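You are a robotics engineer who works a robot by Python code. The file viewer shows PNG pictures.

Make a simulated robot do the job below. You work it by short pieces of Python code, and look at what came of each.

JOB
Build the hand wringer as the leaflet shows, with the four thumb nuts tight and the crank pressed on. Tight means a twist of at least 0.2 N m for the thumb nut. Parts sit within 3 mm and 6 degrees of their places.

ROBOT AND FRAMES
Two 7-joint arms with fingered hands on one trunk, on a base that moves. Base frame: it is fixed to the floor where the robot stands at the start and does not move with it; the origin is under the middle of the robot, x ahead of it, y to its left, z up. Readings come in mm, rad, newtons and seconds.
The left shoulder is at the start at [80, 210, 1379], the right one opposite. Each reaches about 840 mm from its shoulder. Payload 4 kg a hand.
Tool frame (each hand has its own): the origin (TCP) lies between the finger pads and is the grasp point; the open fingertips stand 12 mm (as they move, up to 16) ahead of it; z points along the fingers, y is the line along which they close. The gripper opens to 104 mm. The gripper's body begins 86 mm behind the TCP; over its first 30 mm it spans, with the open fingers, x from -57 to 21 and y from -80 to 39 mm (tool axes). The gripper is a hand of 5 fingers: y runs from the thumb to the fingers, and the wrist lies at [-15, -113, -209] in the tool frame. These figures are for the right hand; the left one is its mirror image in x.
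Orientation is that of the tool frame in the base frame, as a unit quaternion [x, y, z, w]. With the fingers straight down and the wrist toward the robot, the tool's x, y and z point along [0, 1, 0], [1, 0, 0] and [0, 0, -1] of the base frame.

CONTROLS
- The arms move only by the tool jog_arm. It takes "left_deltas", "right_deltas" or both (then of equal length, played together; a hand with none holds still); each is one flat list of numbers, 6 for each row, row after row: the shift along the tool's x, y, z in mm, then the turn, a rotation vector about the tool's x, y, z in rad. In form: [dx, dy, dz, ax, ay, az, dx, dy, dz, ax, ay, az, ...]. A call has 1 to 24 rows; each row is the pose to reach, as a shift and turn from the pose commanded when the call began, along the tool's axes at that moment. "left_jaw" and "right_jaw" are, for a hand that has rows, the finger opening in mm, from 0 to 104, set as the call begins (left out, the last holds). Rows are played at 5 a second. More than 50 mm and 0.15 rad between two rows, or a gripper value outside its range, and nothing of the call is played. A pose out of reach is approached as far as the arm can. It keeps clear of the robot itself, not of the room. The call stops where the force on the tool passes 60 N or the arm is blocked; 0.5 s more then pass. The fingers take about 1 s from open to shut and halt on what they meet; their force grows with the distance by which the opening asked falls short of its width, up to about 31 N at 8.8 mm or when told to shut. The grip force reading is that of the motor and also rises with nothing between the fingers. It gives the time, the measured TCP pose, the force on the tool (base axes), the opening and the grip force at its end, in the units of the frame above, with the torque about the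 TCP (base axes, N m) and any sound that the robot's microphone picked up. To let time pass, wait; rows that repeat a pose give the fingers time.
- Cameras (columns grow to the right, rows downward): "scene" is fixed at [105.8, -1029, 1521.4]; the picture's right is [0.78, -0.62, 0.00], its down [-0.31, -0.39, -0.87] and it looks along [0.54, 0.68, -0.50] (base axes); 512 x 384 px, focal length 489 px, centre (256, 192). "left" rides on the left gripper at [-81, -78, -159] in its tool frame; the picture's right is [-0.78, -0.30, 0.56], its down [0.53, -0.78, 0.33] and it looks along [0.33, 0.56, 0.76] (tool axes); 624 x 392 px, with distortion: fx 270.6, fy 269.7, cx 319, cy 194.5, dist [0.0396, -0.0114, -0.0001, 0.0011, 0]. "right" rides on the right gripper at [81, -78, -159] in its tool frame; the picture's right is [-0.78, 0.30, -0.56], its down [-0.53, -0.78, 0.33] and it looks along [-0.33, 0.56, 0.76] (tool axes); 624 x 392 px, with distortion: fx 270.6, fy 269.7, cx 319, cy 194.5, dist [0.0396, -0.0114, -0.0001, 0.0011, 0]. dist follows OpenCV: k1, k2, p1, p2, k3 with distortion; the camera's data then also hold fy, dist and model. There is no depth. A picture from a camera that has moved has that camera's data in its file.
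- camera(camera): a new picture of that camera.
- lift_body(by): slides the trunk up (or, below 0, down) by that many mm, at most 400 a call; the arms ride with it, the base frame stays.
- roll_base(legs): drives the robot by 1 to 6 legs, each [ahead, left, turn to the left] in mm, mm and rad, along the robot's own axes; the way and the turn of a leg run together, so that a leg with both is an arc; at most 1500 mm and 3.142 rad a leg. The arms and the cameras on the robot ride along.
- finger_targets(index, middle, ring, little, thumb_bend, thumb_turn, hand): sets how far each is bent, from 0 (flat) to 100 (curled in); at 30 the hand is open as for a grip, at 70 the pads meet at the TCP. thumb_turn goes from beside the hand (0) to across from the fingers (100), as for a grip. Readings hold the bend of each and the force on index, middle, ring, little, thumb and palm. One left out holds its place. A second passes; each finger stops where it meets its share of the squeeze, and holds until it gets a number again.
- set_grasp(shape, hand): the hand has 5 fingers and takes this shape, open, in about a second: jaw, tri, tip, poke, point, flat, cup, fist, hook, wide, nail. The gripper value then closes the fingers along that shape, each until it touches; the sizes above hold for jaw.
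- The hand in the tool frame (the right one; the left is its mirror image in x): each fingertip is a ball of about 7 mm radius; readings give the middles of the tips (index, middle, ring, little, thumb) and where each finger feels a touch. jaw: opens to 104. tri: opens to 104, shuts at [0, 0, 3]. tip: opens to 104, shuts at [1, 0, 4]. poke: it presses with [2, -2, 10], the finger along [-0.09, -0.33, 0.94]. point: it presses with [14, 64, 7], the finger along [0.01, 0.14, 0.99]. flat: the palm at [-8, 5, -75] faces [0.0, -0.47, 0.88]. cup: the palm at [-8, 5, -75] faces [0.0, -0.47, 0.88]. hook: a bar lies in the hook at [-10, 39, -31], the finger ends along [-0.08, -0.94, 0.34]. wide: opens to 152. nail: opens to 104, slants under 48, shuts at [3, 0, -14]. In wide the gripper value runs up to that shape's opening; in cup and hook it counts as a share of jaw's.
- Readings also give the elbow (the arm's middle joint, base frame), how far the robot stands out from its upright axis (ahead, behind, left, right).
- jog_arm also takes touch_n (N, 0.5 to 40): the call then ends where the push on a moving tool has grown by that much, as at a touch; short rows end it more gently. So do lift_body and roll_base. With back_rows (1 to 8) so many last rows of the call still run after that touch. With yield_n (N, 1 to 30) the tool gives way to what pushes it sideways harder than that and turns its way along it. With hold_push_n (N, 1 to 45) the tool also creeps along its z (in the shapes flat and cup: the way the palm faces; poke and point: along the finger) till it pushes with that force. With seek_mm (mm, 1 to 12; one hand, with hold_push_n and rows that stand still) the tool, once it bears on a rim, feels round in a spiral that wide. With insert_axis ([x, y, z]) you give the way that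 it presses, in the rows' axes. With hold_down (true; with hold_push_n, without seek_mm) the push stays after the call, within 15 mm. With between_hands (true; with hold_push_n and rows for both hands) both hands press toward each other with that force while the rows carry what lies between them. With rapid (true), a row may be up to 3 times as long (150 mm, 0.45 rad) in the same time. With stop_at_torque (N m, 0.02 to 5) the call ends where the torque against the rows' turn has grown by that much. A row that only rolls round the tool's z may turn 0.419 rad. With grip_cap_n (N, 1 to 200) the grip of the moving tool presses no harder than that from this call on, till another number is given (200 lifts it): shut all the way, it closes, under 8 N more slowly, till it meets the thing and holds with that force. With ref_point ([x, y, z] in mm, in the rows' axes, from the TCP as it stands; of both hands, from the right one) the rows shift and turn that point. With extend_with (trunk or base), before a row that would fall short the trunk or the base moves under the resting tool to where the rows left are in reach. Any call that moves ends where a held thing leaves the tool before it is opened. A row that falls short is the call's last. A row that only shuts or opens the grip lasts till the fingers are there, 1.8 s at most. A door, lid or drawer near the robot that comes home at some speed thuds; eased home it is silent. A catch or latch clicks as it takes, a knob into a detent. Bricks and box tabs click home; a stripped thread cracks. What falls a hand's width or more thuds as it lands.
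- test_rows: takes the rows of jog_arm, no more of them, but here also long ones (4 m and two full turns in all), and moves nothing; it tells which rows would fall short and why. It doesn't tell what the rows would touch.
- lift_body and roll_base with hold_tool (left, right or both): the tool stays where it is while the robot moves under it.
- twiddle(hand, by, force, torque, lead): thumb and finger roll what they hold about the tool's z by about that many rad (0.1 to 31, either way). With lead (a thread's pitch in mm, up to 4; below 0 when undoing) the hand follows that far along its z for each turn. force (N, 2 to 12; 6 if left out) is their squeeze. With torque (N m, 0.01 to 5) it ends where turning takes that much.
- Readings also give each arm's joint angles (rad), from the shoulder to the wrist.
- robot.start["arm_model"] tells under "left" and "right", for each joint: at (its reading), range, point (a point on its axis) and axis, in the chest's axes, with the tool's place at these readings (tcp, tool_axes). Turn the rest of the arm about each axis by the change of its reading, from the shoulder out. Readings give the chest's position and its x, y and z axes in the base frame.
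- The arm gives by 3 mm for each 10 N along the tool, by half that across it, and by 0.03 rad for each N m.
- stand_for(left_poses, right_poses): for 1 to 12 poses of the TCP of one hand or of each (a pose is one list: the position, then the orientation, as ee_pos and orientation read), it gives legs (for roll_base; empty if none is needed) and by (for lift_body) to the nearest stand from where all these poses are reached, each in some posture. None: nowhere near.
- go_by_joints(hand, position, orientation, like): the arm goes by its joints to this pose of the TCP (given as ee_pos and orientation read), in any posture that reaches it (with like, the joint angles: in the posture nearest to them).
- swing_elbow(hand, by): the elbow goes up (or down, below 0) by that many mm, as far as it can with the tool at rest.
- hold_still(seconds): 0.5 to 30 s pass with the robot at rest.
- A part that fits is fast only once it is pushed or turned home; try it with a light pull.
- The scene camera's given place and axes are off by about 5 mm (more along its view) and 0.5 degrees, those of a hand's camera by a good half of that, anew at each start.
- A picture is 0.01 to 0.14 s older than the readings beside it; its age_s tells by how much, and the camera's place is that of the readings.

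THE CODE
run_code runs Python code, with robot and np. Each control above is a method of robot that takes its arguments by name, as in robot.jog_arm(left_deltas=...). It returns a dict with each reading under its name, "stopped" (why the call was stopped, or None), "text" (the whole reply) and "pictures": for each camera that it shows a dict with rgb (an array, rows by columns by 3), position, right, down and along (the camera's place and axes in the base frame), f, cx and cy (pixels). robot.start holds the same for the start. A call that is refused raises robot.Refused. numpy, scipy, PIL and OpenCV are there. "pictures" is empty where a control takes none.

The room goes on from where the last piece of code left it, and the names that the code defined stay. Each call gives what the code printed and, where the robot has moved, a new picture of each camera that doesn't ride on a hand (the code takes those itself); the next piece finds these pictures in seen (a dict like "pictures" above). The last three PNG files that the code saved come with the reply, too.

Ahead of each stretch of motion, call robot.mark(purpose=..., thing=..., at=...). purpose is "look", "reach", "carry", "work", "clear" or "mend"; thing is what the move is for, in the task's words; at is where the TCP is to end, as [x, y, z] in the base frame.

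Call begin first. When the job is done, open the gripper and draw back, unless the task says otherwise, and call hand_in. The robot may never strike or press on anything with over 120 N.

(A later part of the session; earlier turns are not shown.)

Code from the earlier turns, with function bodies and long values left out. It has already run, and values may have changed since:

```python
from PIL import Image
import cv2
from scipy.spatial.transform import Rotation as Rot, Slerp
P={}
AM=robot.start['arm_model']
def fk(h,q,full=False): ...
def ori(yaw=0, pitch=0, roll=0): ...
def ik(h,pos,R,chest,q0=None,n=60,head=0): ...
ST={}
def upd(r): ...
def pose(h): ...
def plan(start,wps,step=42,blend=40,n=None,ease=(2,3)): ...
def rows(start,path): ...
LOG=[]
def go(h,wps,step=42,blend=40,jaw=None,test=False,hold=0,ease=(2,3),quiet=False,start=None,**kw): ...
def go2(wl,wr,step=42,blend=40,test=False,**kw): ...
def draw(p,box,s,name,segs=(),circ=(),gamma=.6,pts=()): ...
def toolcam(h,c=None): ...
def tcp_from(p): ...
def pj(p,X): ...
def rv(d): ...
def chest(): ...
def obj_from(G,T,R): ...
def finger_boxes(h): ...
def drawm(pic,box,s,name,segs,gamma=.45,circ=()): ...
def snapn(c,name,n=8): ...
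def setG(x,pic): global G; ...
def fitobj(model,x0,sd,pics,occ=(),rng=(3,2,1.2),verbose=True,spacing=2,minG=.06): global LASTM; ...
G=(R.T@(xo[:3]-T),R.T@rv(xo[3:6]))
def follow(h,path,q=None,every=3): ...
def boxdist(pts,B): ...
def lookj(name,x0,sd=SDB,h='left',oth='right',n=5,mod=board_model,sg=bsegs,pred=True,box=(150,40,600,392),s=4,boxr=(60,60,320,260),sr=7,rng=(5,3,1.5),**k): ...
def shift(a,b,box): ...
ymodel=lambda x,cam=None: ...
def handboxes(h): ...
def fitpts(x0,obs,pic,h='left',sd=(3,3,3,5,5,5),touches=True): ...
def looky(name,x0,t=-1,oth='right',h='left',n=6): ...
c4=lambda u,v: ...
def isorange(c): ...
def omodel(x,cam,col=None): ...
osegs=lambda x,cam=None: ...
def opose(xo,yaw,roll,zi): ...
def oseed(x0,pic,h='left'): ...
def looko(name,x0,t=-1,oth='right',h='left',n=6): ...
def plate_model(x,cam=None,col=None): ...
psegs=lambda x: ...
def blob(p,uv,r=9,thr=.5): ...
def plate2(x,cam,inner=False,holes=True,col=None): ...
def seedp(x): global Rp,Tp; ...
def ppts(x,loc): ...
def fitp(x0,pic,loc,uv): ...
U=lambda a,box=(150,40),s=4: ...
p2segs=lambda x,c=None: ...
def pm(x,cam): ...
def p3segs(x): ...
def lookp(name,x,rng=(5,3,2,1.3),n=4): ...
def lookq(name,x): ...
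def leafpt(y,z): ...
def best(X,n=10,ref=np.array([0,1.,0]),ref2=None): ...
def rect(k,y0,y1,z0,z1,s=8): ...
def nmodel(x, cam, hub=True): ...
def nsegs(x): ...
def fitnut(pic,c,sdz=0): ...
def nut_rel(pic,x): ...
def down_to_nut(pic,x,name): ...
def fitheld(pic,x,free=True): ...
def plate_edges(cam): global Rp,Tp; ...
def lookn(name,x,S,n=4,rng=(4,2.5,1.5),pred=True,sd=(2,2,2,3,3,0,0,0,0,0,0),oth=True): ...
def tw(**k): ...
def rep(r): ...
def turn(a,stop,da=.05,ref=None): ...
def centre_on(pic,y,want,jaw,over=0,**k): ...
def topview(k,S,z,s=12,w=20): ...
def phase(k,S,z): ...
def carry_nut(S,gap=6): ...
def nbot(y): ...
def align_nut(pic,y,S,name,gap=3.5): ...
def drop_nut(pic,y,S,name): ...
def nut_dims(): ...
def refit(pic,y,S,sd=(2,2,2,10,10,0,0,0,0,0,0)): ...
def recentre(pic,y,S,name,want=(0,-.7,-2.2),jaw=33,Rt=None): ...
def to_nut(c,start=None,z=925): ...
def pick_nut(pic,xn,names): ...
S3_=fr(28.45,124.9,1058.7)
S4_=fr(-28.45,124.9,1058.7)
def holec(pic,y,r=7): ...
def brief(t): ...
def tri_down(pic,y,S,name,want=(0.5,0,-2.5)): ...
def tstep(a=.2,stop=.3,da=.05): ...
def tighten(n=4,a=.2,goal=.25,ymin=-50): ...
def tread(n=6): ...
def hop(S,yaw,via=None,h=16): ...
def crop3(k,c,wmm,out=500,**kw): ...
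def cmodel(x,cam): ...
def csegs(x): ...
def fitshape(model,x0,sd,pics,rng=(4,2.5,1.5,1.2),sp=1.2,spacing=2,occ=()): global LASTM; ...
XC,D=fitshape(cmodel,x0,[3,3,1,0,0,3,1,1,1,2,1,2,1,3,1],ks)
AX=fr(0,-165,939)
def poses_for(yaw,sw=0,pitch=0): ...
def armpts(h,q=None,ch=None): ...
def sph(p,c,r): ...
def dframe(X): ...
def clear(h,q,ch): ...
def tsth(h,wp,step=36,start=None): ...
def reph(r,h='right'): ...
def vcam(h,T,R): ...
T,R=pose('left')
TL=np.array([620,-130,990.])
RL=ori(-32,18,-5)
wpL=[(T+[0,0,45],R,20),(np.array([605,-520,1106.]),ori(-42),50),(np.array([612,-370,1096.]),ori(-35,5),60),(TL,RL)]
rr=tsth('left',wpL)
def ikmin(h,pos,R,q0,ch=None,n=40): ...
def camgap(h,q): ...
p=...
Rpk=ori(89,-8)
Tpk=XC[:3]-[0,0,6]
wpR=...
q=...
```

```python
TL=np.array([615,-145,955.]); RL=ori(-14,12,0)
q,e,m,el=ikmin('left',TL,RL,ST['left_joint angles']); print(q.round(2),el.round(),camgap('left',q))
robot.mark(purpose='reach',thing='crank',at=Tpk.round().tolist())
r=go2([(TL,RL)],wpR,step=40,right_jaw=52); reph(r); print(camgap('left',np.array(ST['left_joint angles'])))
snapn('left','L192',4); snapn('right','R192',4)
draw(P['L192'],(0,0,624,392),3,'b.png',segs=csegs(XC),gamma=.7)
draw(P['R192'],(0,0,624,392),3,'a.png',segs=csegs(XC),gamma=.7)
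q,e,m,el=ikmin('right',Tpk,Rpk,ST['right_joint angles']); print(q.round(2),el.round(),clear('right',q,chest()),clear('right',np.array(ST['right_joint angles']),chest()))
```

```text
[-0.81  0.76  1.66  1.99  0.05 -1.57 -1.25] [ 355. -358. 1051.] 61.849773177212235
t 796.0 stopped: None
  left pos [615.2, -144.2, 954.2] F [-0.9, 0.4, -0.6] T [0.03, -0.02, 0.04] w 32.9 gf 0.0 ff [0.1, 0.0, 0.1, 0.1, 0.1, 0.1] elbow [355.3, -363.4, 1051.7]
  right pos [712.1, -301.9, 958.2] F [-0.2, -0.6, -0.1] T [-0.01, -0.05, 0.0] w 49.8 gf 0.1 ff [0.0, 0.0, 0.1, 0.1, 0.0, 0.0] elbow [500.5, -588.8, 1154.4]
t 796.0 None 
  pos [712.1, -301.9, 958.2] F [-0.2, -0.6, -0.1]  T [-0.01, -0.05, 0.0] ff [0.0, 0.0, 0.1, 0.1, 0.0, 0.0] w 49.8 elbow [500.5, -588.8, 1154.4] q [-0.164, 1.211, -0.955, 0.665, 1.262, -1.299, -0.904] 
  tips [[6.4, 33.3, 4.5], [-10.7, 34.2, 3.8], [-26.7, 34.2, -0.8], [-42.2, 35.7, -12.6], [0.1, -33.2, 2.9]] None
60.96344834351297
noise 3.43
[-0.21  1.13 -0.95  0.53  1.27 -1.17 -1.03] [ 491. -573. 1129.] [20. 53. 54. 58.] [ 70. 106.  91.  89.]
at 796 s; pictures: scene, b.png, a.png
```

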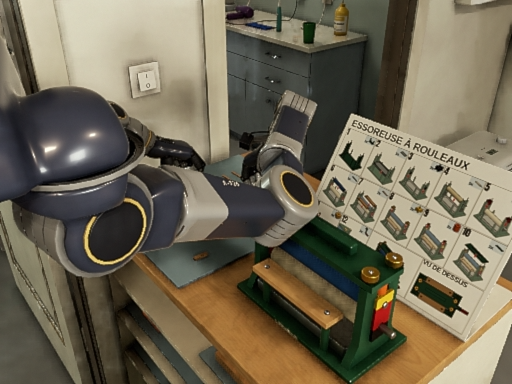

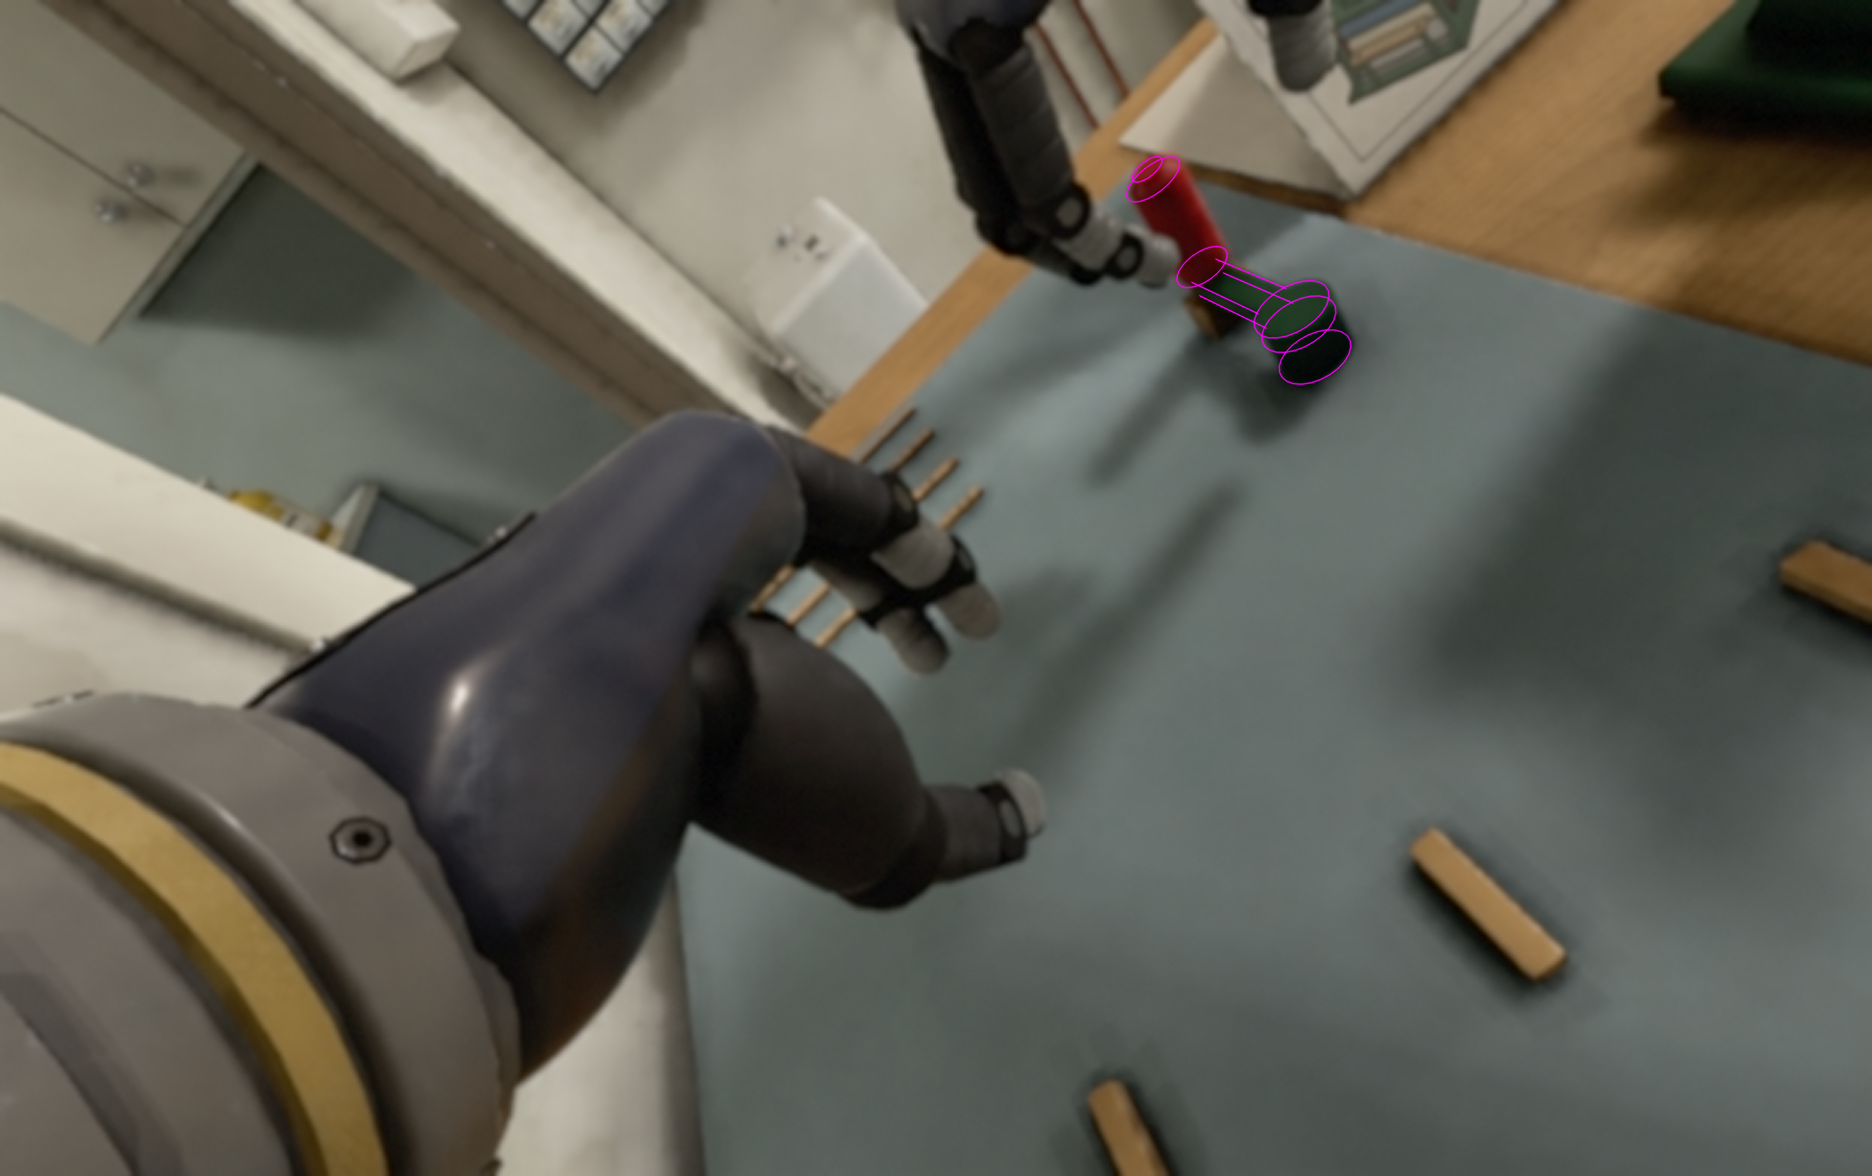

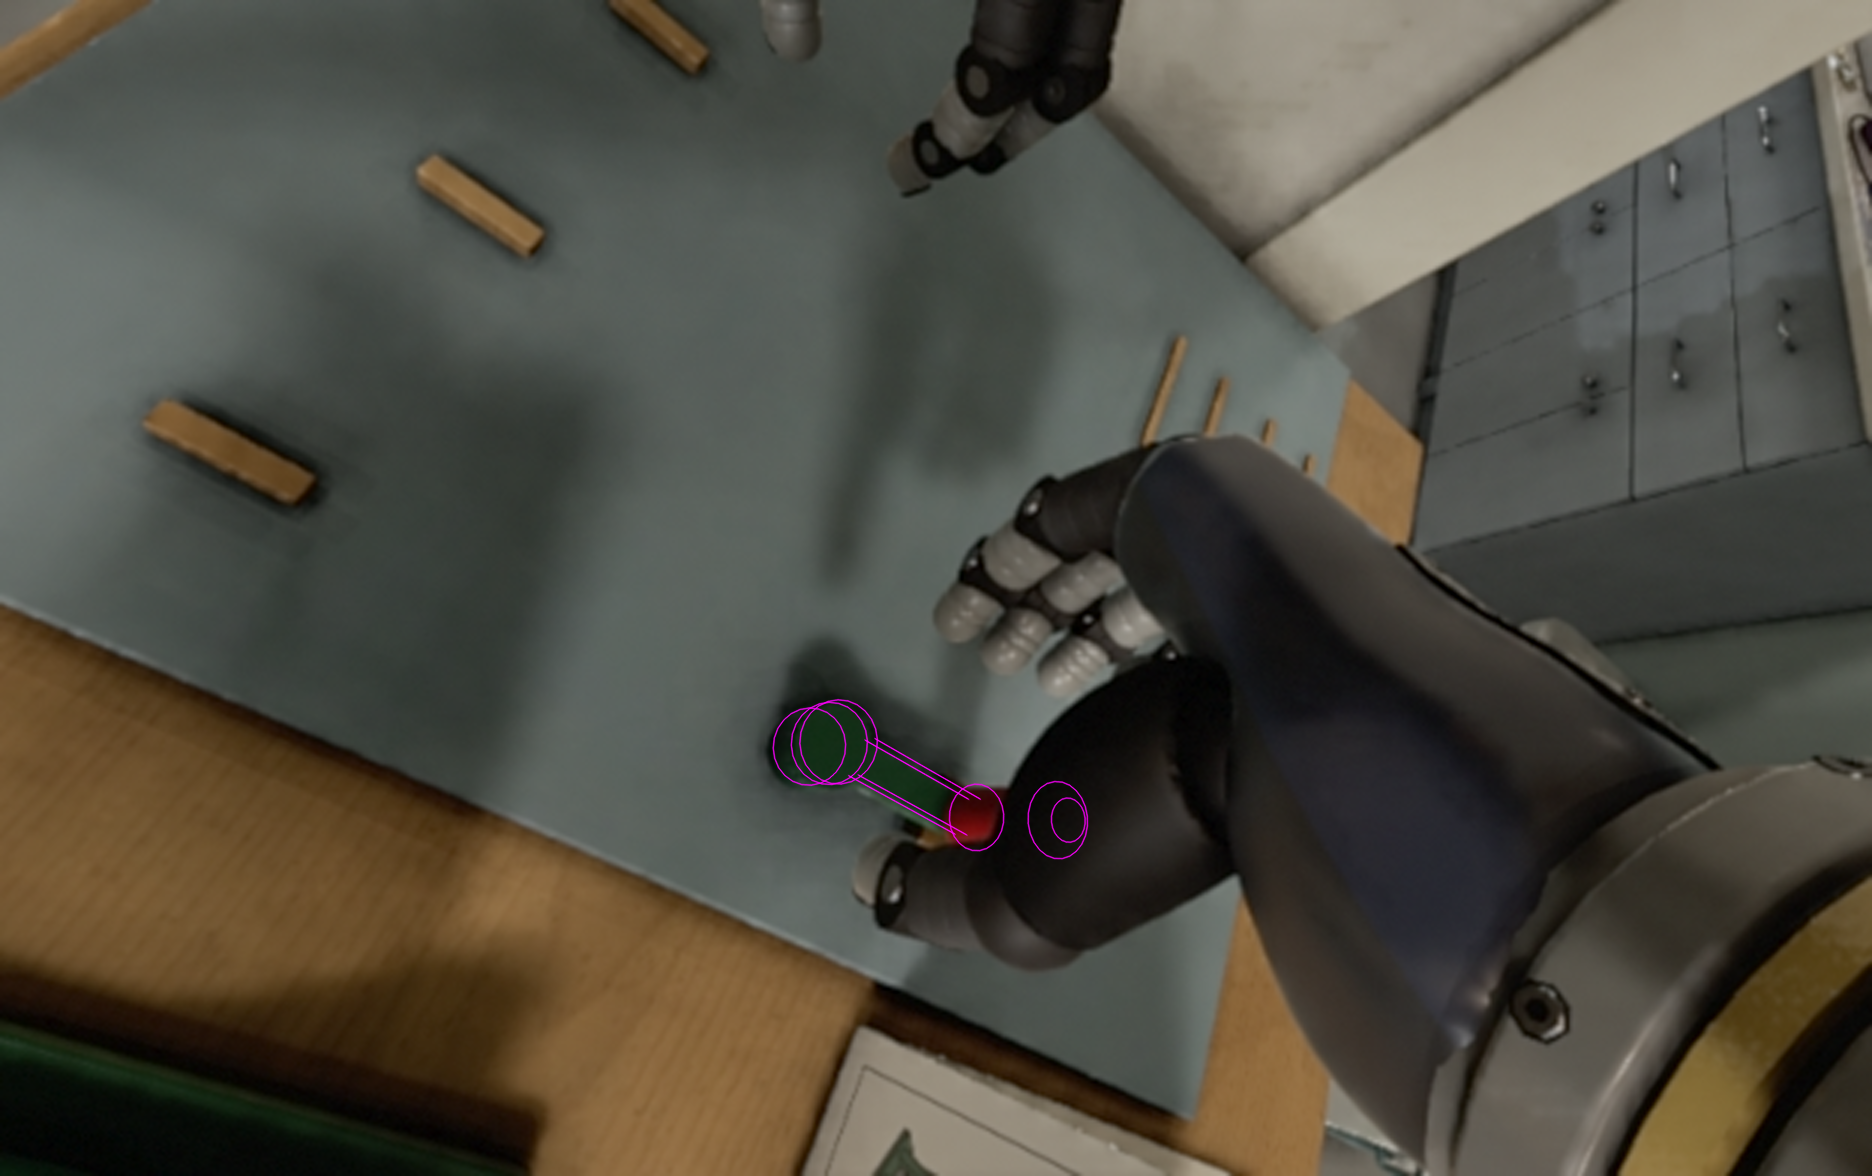

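```python
SDC=np.r_[3,3,0,0,0,2,np.zeros(9)]
occR=finger_boxes('right')
xr=fitobj(cmodel,XC,SDC,['R192'],occ=occR[4:],rng=(4,2.5,1.5),spacing=1.5); a=drawm('R192',(240,210,350,300),9,None,csegs(xr),gamma=.5)
xl=fitobj(cmodel,XC,SDC,['L192'],occ=occR,rng=(4,2.5,1.5),spacing=1.5)
Tr,Rr=tcp_from(P['R192']); print('tcp cam',Tr.round(1),'read',pose('right')[0]); tp=np.array(ST['right_fingertips'])
b=drawm('L192',(350,0,480,140),6,None,csegs(xl)+[sph(P['L192'],Tr+Rr@t+xl[:3]-xr[:3],7) for t in tp[[0,4]]],gamma=.5)
H=min(a.shape[0],b.shape[0]); Image.fromarray(np.hstack([a[:H],b[:H]])).save('a.png')
print('hub top in tool',(Rr.T@(xr[:3]-Tr)).round(1))
```

```text
fit [709.18, -301.86, 893.0, 0.0, 0.0, -0.11, 12.5, 25.0, 12.6, 7.5, 6.14, 52.74, 10.33, 49.59, 4.52] sd [0.14, 0.11, 0.25] {'R192': 128}
fit [709.54, -300.44, 893.0, 0.0, 0.0, 0.43, 12.5, 25.0, 12.6, 7.5, 6.14, 52.74, 10.33, 49.59, 4.52] sd [0.16, 0.12, 0.22] {'L192': 125}
tcp cam [ 711.2 -300.7  958. ] read [ 712.1 -301.9  958.2]
hub top in tool [ 2.1  8.  64.5]
at 796 s; pictures: a.png
```

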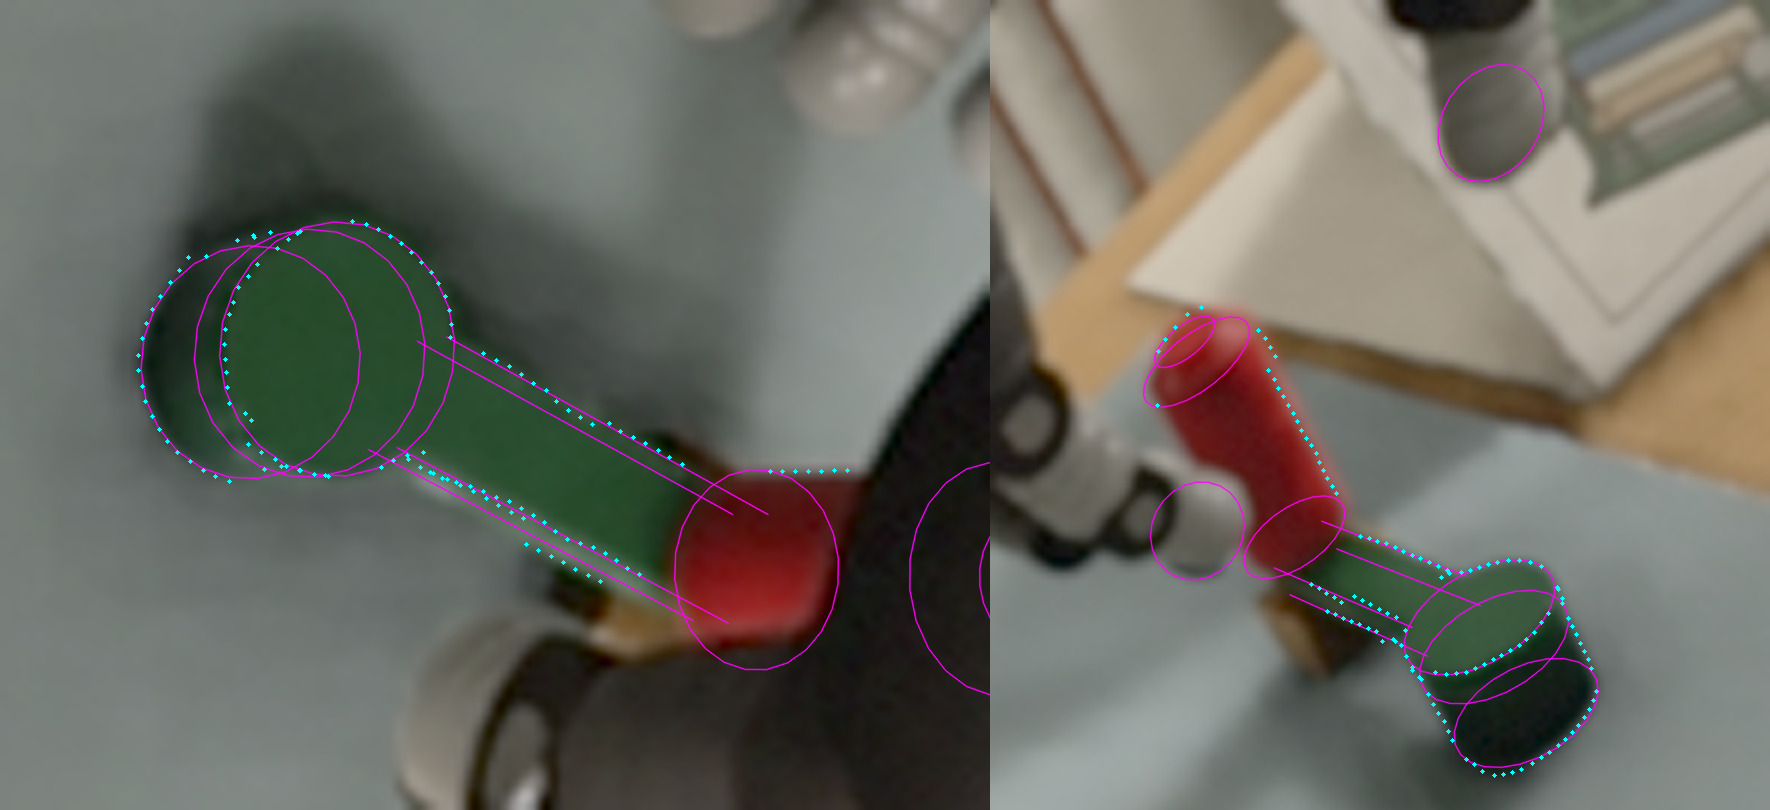

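```python
T,R=pose('right'); d=np.array([xr[0]-2.3,xr[1]-.5,887.0])-Tr
r=go('right',[(T+d*[1,1,.35],Rpk,15),(T+d,Rpk)],step=9,ease=(1,2),quiet=True,touch_n=5); reph(r)
print('clear',clear('right',np.array(ST['right_joint angles']),chest()))
def lookc(name,x,sd,pics='rl',rng=(4,2.5,1.5)):
    global occR
    occR=finger_boxes('right'); out=[]; ims=[]
    for c in pics:
        cam={'r':'right','l':'left','s':'scene'}[c]; k=c.upper()+name; snapn(cam,k,4)
        y=fitobj(cmodel,x,sd,[k],occ=occR,rng=rng,spacing=1.5); out.append(y)
        Tr,Rr=tcp_from(P['R'+name]); tp=np.array(ST['right_fingertips'])
        m=y[:3]+rv(y[3:6])@np.array([20,0,5.]); u=pj(P[k],m).round().astype(int); w=int(60*P[k]['f']/np.linalg.norm(m-P[k]['position'])); H,W=P[k]['rgb'].shape[:2]; u=np.array([min(max(u[0],w),W-w),min(max(u[1],w),H-w)])
        a=drawm(k,(u[0]-w,u[1]-w,u[0]+w,u[1]+w),int(np.ceil(1000/(2*w))),None,csegs(y)+[sph(P[k],Tr+Rr@t+y[:3]-out[0][:3],7) for t in tp[[0,1,4]]],gamma=.5); ims.append(cv2.resize(a,(1000,1000),interpolation=cv2.INTER_AREA))
    Image.fromarray(np.hstack(ims[:2])).save('a.png')
    y=out[0]; print('hub top in tool',(Rr.T@(y[:3]-Tr)).round(1),'axis',(Rr.T@rv(y[3:6])[:,2]).round(3),'arm',(Rr.T@rv(y[3:6])[:,0]).round(3),'tcp',Tr.round(1)); return out
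xr,xl=lookc('193',XC,SDC)
```

```text
t 799.4 None 
  pos [708.5, -302.3, 886.4] F [0.2, -0.4, 0.1]  T [-0.02, 0.0, 0.0] ff [0.0, 0.0, 0.1, 0.0, 0.1, 0.0] w 49.8 elbow [491.1, -575.5, 1127.2] q [-0.204, 1.124, -0.97, 0.546, 1.274, -1.175, -1.023] 
  tips [[6.4, 33.3, 4.5], [-10.7, 34.2, 3.8], [-26.7, 34.2, -0.8], [-42.2, 35.7, -12.6], [0.1, -33.2, 2.9]] None
clear [22. 53. 54. 59.]
noise 5.73
fit [709.84, -303.08, 893.0, 0.0, 0.0, 0.44, 12.5, 25.0, 12.6, 7.5, 6.14, 52.74, 10.33, 49.59, 4.52] sd [0.12, 0.09, 0.35] {'R193': 73}
noise 4.87
fit [709.59, -300.44, 893.0, 0.0, 0.0, 0.59, 12.5, 25.0, 12.6, 7.5, 6.14, 52.74, 10.33, 49.59, 4.52] sd [0.24, 0.14, 0.28] {'L193': 101}
hub top in tool [-2.3 -0.9 -5.7] axis [ 0.001 -0.141 -0.99 ] arm [-1.     0.019 -0.003] tcp [ 707.5 -303.   887.3]
at 799 s; pictures: scene, a.png
```

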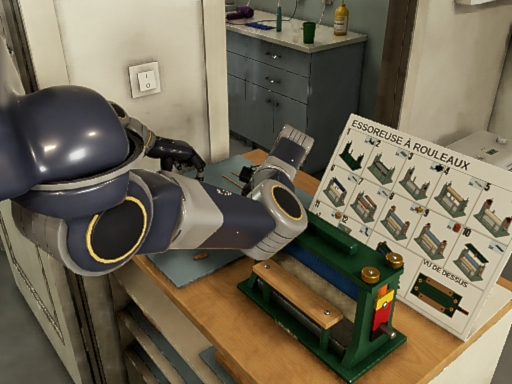

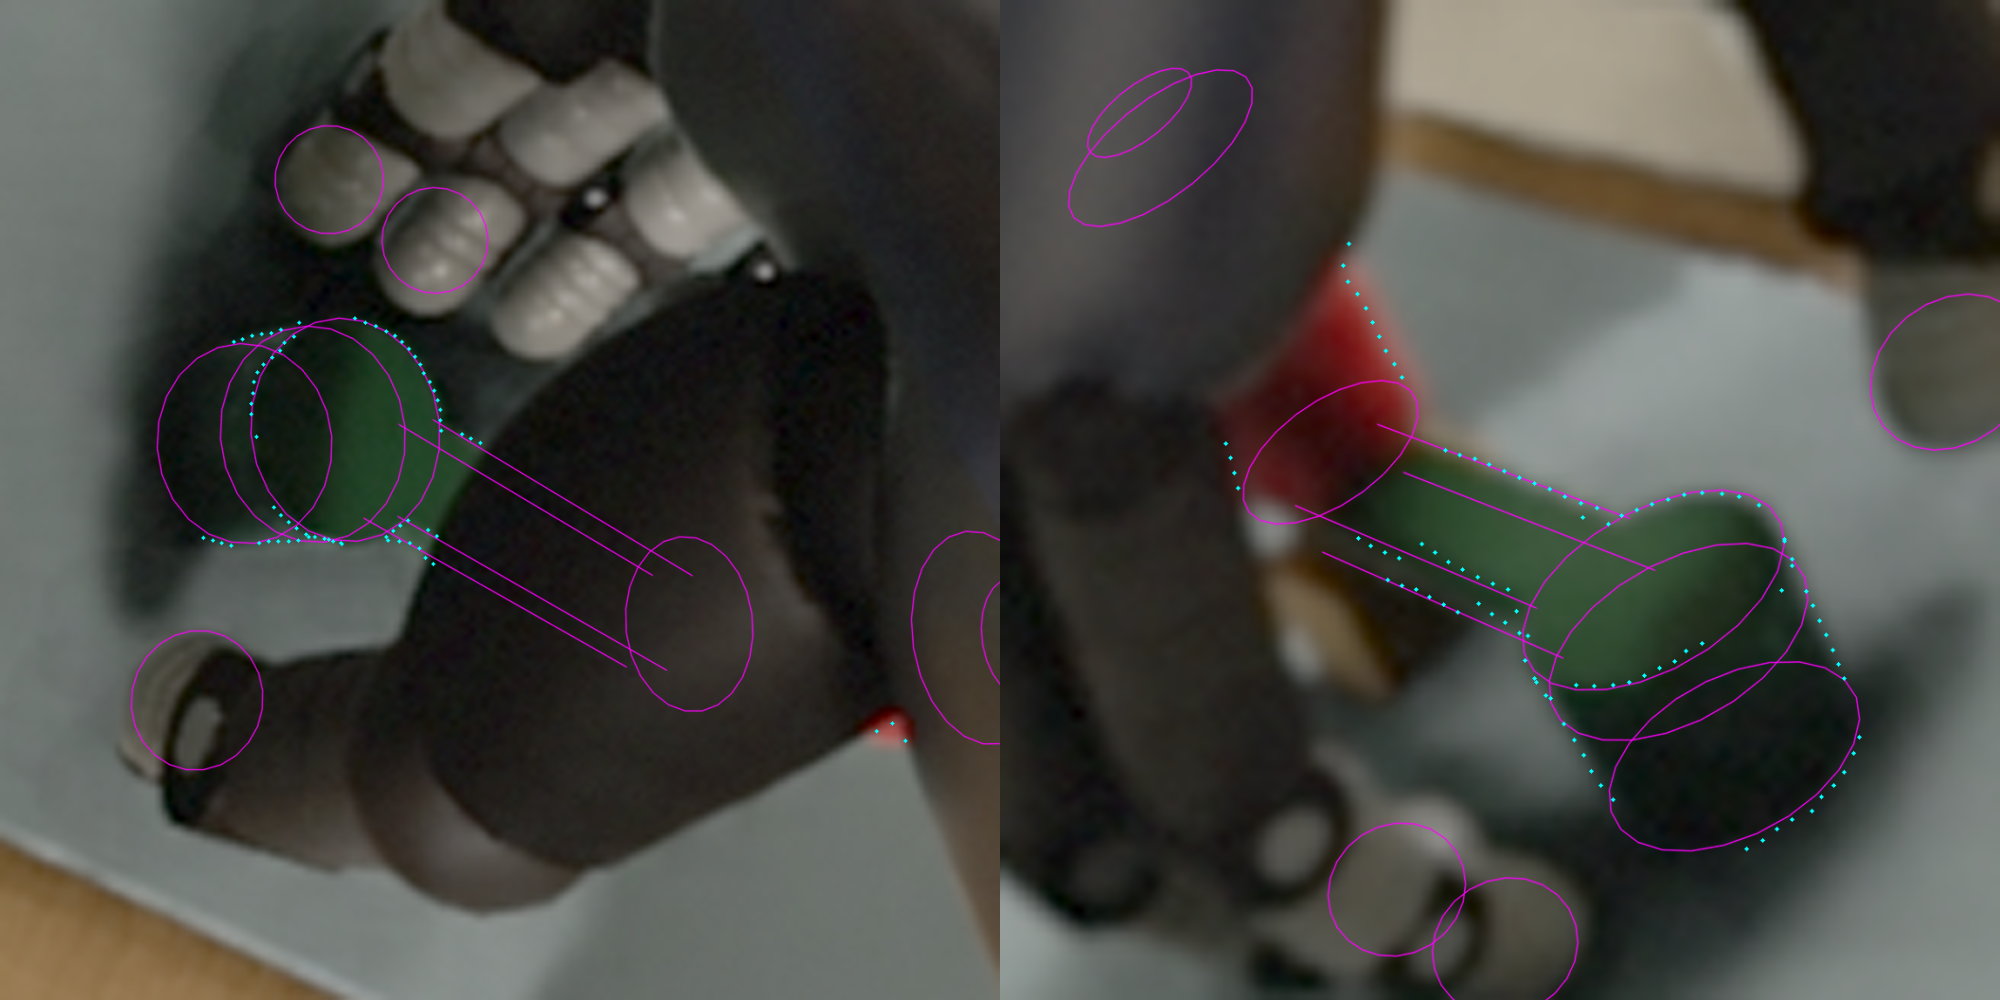

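```python
print(ST['right_bend'])
r=upd(robot.finger_targets(hand='right',index=73,middle=73,thumb_bend=72)); LOG.append(r['text']); reph(r); print(ST['right_bend'],ST['right_gripper_force'])
SDF=np.r_[3,3,1,4,4,4,np.zeros(9)]
xr,xl=lookc('194',xl,SDF)
```

```text
[50.0, 50.0, 50.0, 50.0, 51.0, 100.0]
t 800.6 None 
  pos [708.0, -302.3, 887.4] F [0.2, -1.0, 0.6] [-0.33, -0.15, 0.1] T [0.03, 0.01, 0.0] ff [9.2, 13.8, 0.0, 0.0, 22.2, 0.0] w 14.6 elbow [490.3, -579.6, 1129.6] q [-0.202, 1.124, -0.97, 0.548, 1.274, -1.175, -1.023] 
  tips [[7.0, 17.2, 5.0], [-12.3, 19.1, 4.2], [-26.7, 34.2, -0.8], [-42.2, 35.7, -12.6], [2.5, -11.7, 5.5]] [[5.1, 14.0, 4.7], [-10.3, 15.0, 4.9], None, None, [1.0, -8.5, 4.7]]
[61.0, 61.0, 50.0, 50.0, 72.0, 100.0] 22.5
fit [708.45, -298.3, 895.37, -7.61, 10.24, -3.87, 12.5, 25.0, 12.6, 7.5, 6.14, 52.74, 10.33, 49.59, 4.52] sd [0.42, 0.39, 0.77, 1.08, 0.94, 0.62] {'R194': 61}
noise 3.39
fit [704.74, -299.51, 893.08, 1.24, 0.24, -3.94, 12.5, 25.0, 12.6, 7.5, 6.14, 52.74, 10.33, 49.59, 4.52] sd [0.94, 0.57, 0.9, 0.84, 1.09, 0.52] {'L194': 67}
hub top in tool [-0.8  3.6 -8.1] axis [-0.18  -0.01  -0.984] arm [-0.983 -0.042  0.18 ] tcp [ 707.6 -303.   887.9]
at 801 s; pictures: scene, a.png
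```

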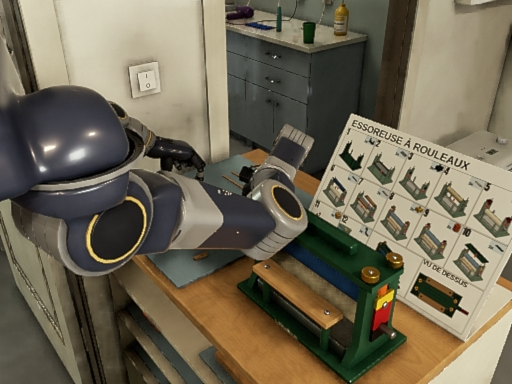

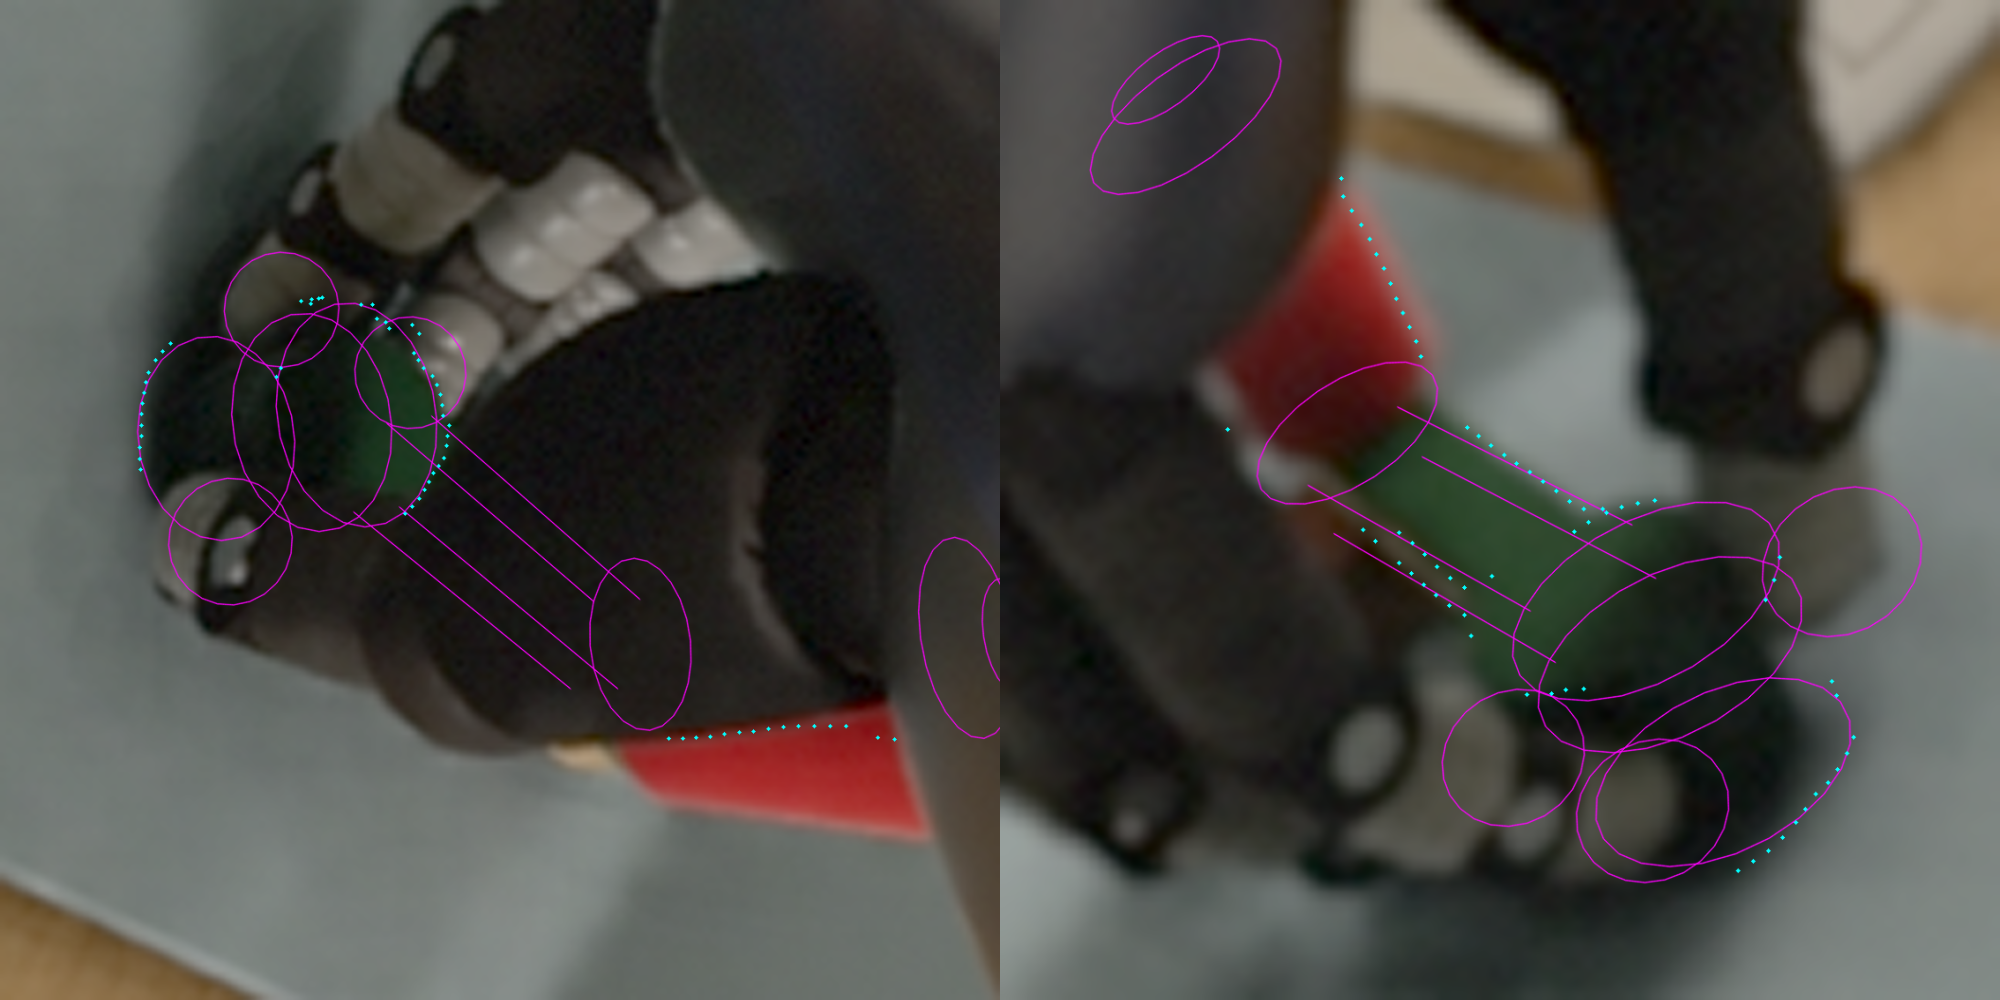

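```python
def hand_boxes(h='right',T=None,R=None):
    if T is None: T,R=pose(h)
    ft=np.array(ST[h+'_fingertips']); B=[]
    def seg(a,b,w):
        a,b=np.array(a,float),np.array(b,float); z=b-a; L=np.linalg.norm(z); z/=L; x=np.array([1.,0,0])-z*z[0]; x/=np.linalg.norm(x); Rl=np.array([x,np.cross(z,x),z]).T
        B.append((T+R@(a+b)/2,R@Rl,np.array([w,w,L/2+w*.7])))
    for i in range(4):
        t=ft[i]; dip=t+[0,12,-11]; pip=dip+[0,9,-23]; mcp=np.array([t[0],28,-85.]); seg(t,dip,7.5); seg(dip,pip,8.5); seg(pip,mcp,10)
    t=ft[4]; ip=t+[0,-10,-17]; mp=np.array([0,t[1]-18,-42.]); seg(t,ip,8); seg(ip,mp,9.5); seg(mp,[3,-28,-95],14)
    B.append((T+R@np.array([-16,0,-105.]),R@Rot.from_euler('x',np.radians(-30)).as_matrix().T,np.array([42,55,18.])))
    return B
def boxsegs(B):
    S=[]
    for c,R,h in B:
        for ax in range(3):
            o=[i for i in range(3) if i!=ax]
            for s0 in(-1,1):
                for s1 in(-1,1):
                    v=np.zeros(3); v[o[0]]=s0*h[o[0]]; v[o[1]]=s1*h[o[1]]; e=np.zeros(3); e[ax]=h[ax]; S.append([c+R@(v-e),c+R@(v+e)])
    return S
def showc(ks,y,extra=[],wmm=60,off=(20,0,5),name='a.png',gamma=.5,D=None):
    ims=[]
    for k in ks:
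        yy=y.copy()
        if D: yy[:3]-=D[k]
        m=yy[:3]+rv(yy[3:6])@np.array(off,float); u=pj(P[k],m).round().astype(int); w=int(wmm*P[k]['f']/np.linalg.norm(m-P[k]['position'])); H,W=P[k]['rgb'].shape[:2]; u=np.array([min(max(u[0],w),W-w),min(max(u[1],w),H-w)])
        o=2000//max(2,len(ks)); a=drawm(k,(u[0]-w,u[1]-w,u[0]+w,u[1]+w),int(np.ceil(o/(2*w))),None,csegs(yy)+extra,gamma=gamma); ims.append(cv2.resize(a,(o,o),interpolation=cv2.INTER_AREA))
    Image.fromarray(np.hstack(ims)).save(name)
Tr,Rr=tcp_from(P['R194']); HB=hand_boxes('right',Tr,Rr)
x0=XC.copy(); x0[:3]=Tr+Rr@np.array([-3,2.8,-5.5]); x0[3:6]=[0,0,-10]
y,D=fitshape(cmodel,x0,np.r_[1.5,1.5,1,4,4,5,np.zeros(9)],['R194','L194'],occ=HB,sp=1.2,spacing=1.5)
showc(['R194','L194'],y,D=D); showc(['R194','L194'],y,extra=boxsegs(HB),name='b.png',D=D)
```

```text
[710.27, -299.12, 892.96, 1.14, 0.23, -7.97, 12.5, 25.0, 12.6, 7.5, 6.14, 52.74, 10.33, 49.59, 4.52] [0.88, 0.78, 0.8, 0.63, 0.71, 0.41]
{'R194': ([-0.3, 0.8, 0.2], 19), 'L194': ([0.5, -1.0, -0.3], 67)}
at 801 s; pictures: a.png, b.png
```

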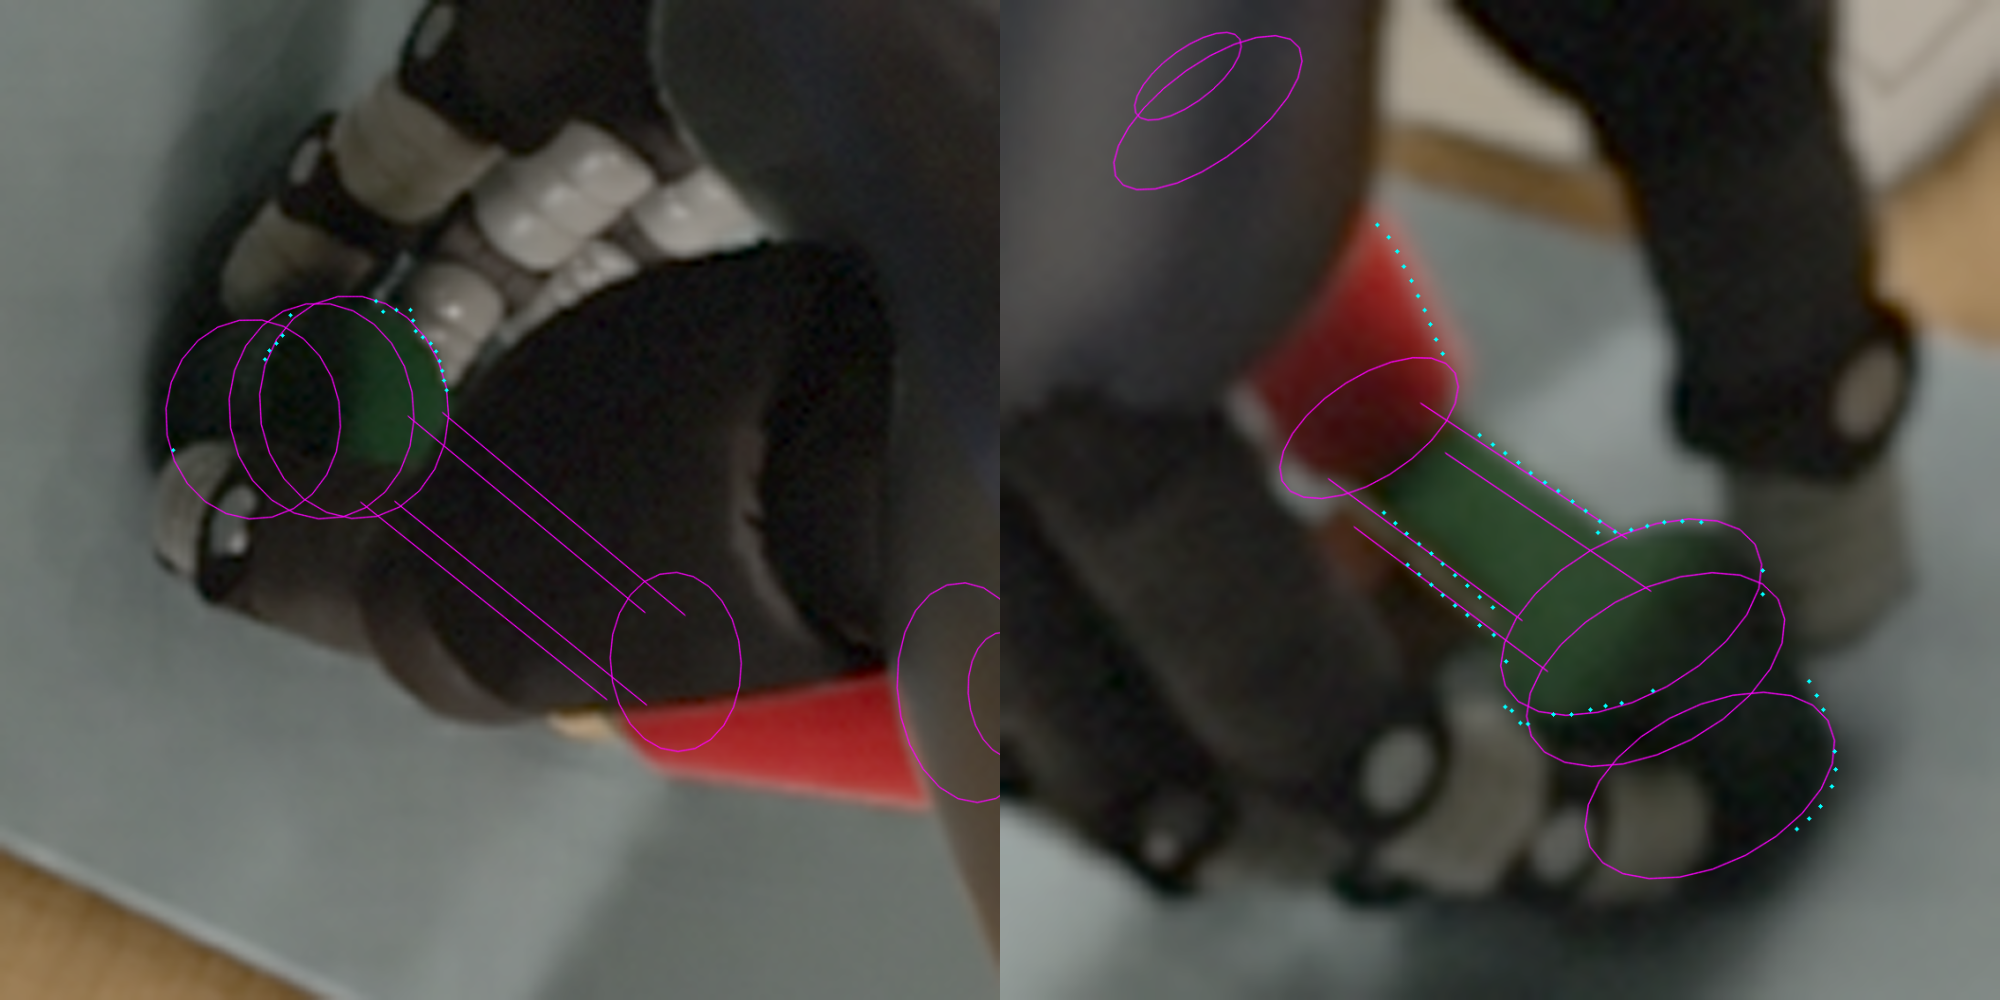

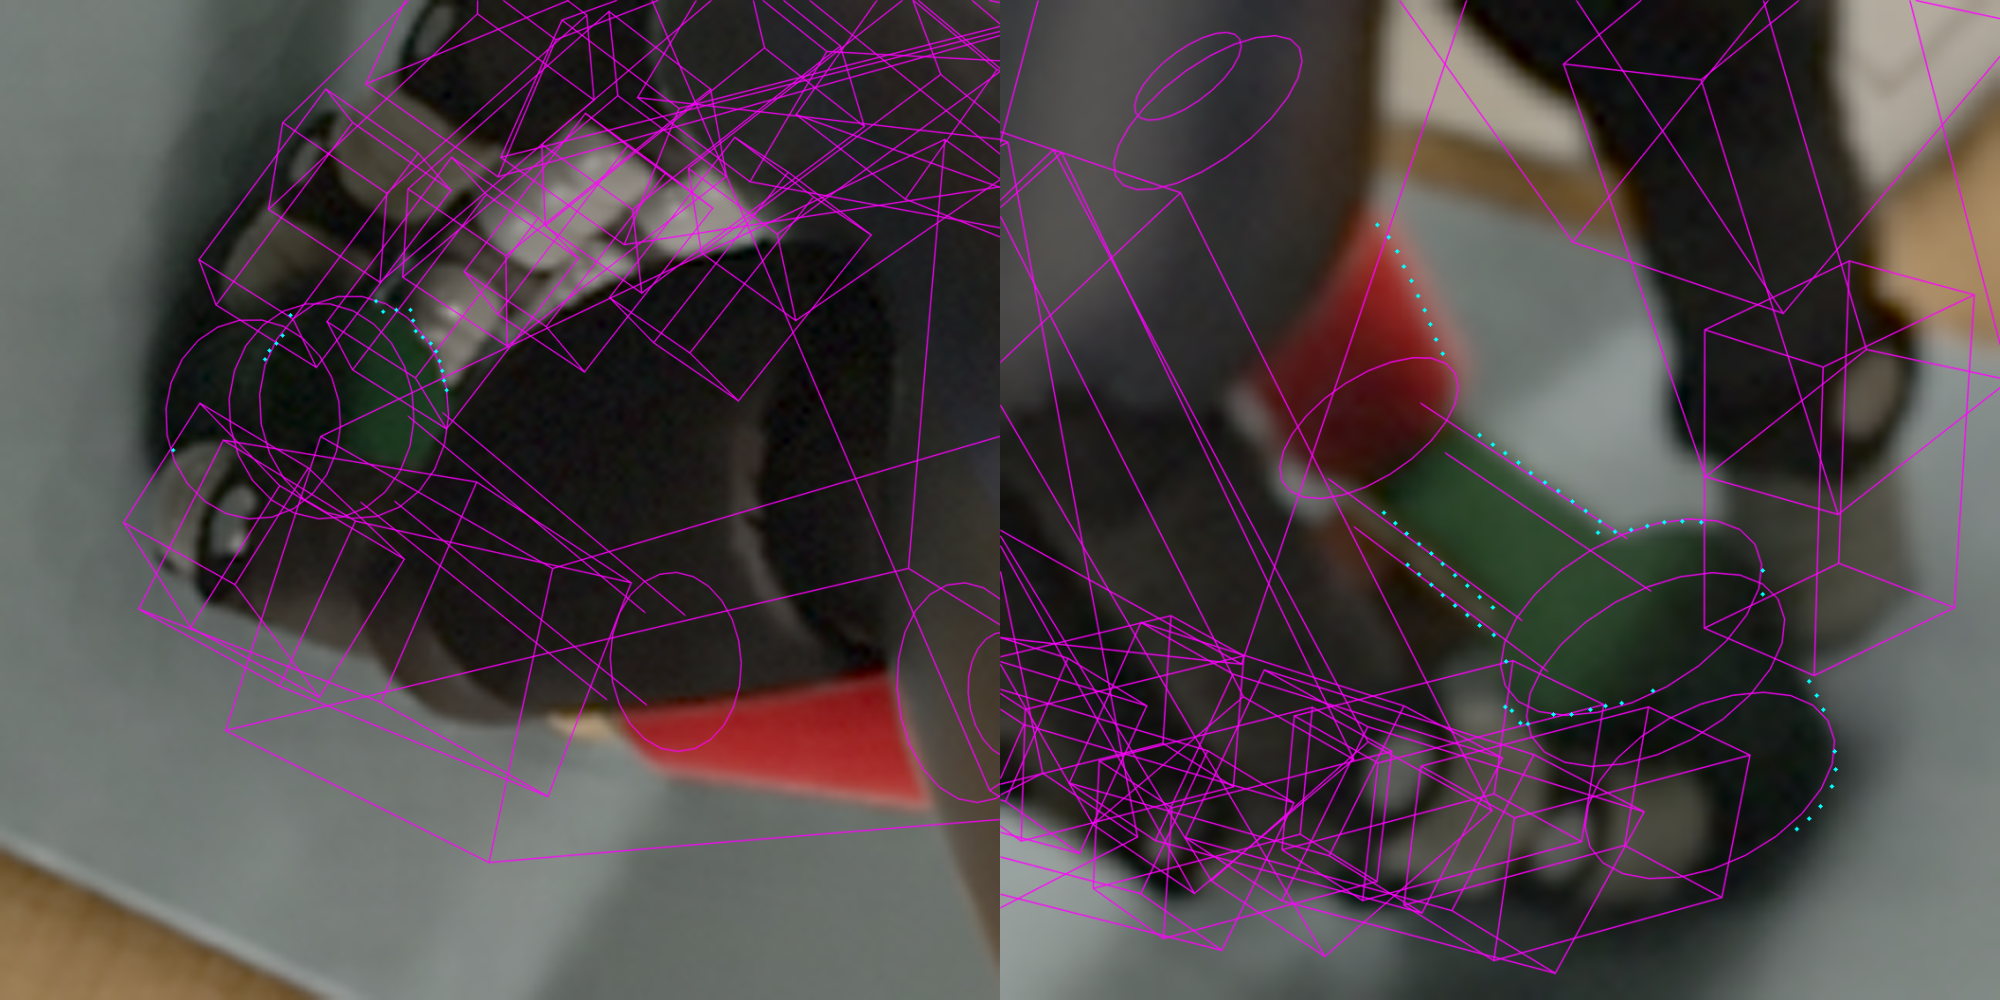

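```python
yc=y.copy(); setG(yc,'R194'); T,R=pose('right')
robot.mark(purpose='carry',thing='crank',at=[620,-765,939])
r=go('right',[(T+[0,0,45],R)],step=14,ease=(2,2),quiet=True); reph(r)
snapn('right','R195',6); snapn('left','L195',6)
Tr,Rr=tcp_from(P['R195']); x0=yc.copy(); To,Ro=obj_from(G,Tr,Rr); x0[:3]=To; x0[3:6]=np.degrees(Rot.from_matrix(Ro).as_rotvec()); LASTM={}
showc(['R195','L195'],x0)
```

```text
t 802.3 None 
  pos [707.9, -302.0, 932.0] F [-0.5, -0.1, -0.2]  T [-0.01, 0.06, -0.03] ff [9.0, 14.3, 0.0, 0.0, 22.2, 0.1] w 13.8 elbow [493.2, -584.8, 1143.0] q [-0.168, 1.168, -0.96, 0.653, 1.255, -1.262, -0.937] 
  tips [[7.0, 17.2, 5.0], [-12.8, 21.5, 4.8], [-26.7, 34.2, -0.8], [-42.2, 35.7, -12.6], [-1.2, -11.1, 4.7]] [[4.5, 13.4, 5.1], [-10.8, 16.9, 6.8], None, None, [-1.8, -7.0, 3.9]]
at 802 s; pictures: scene, a.png
```

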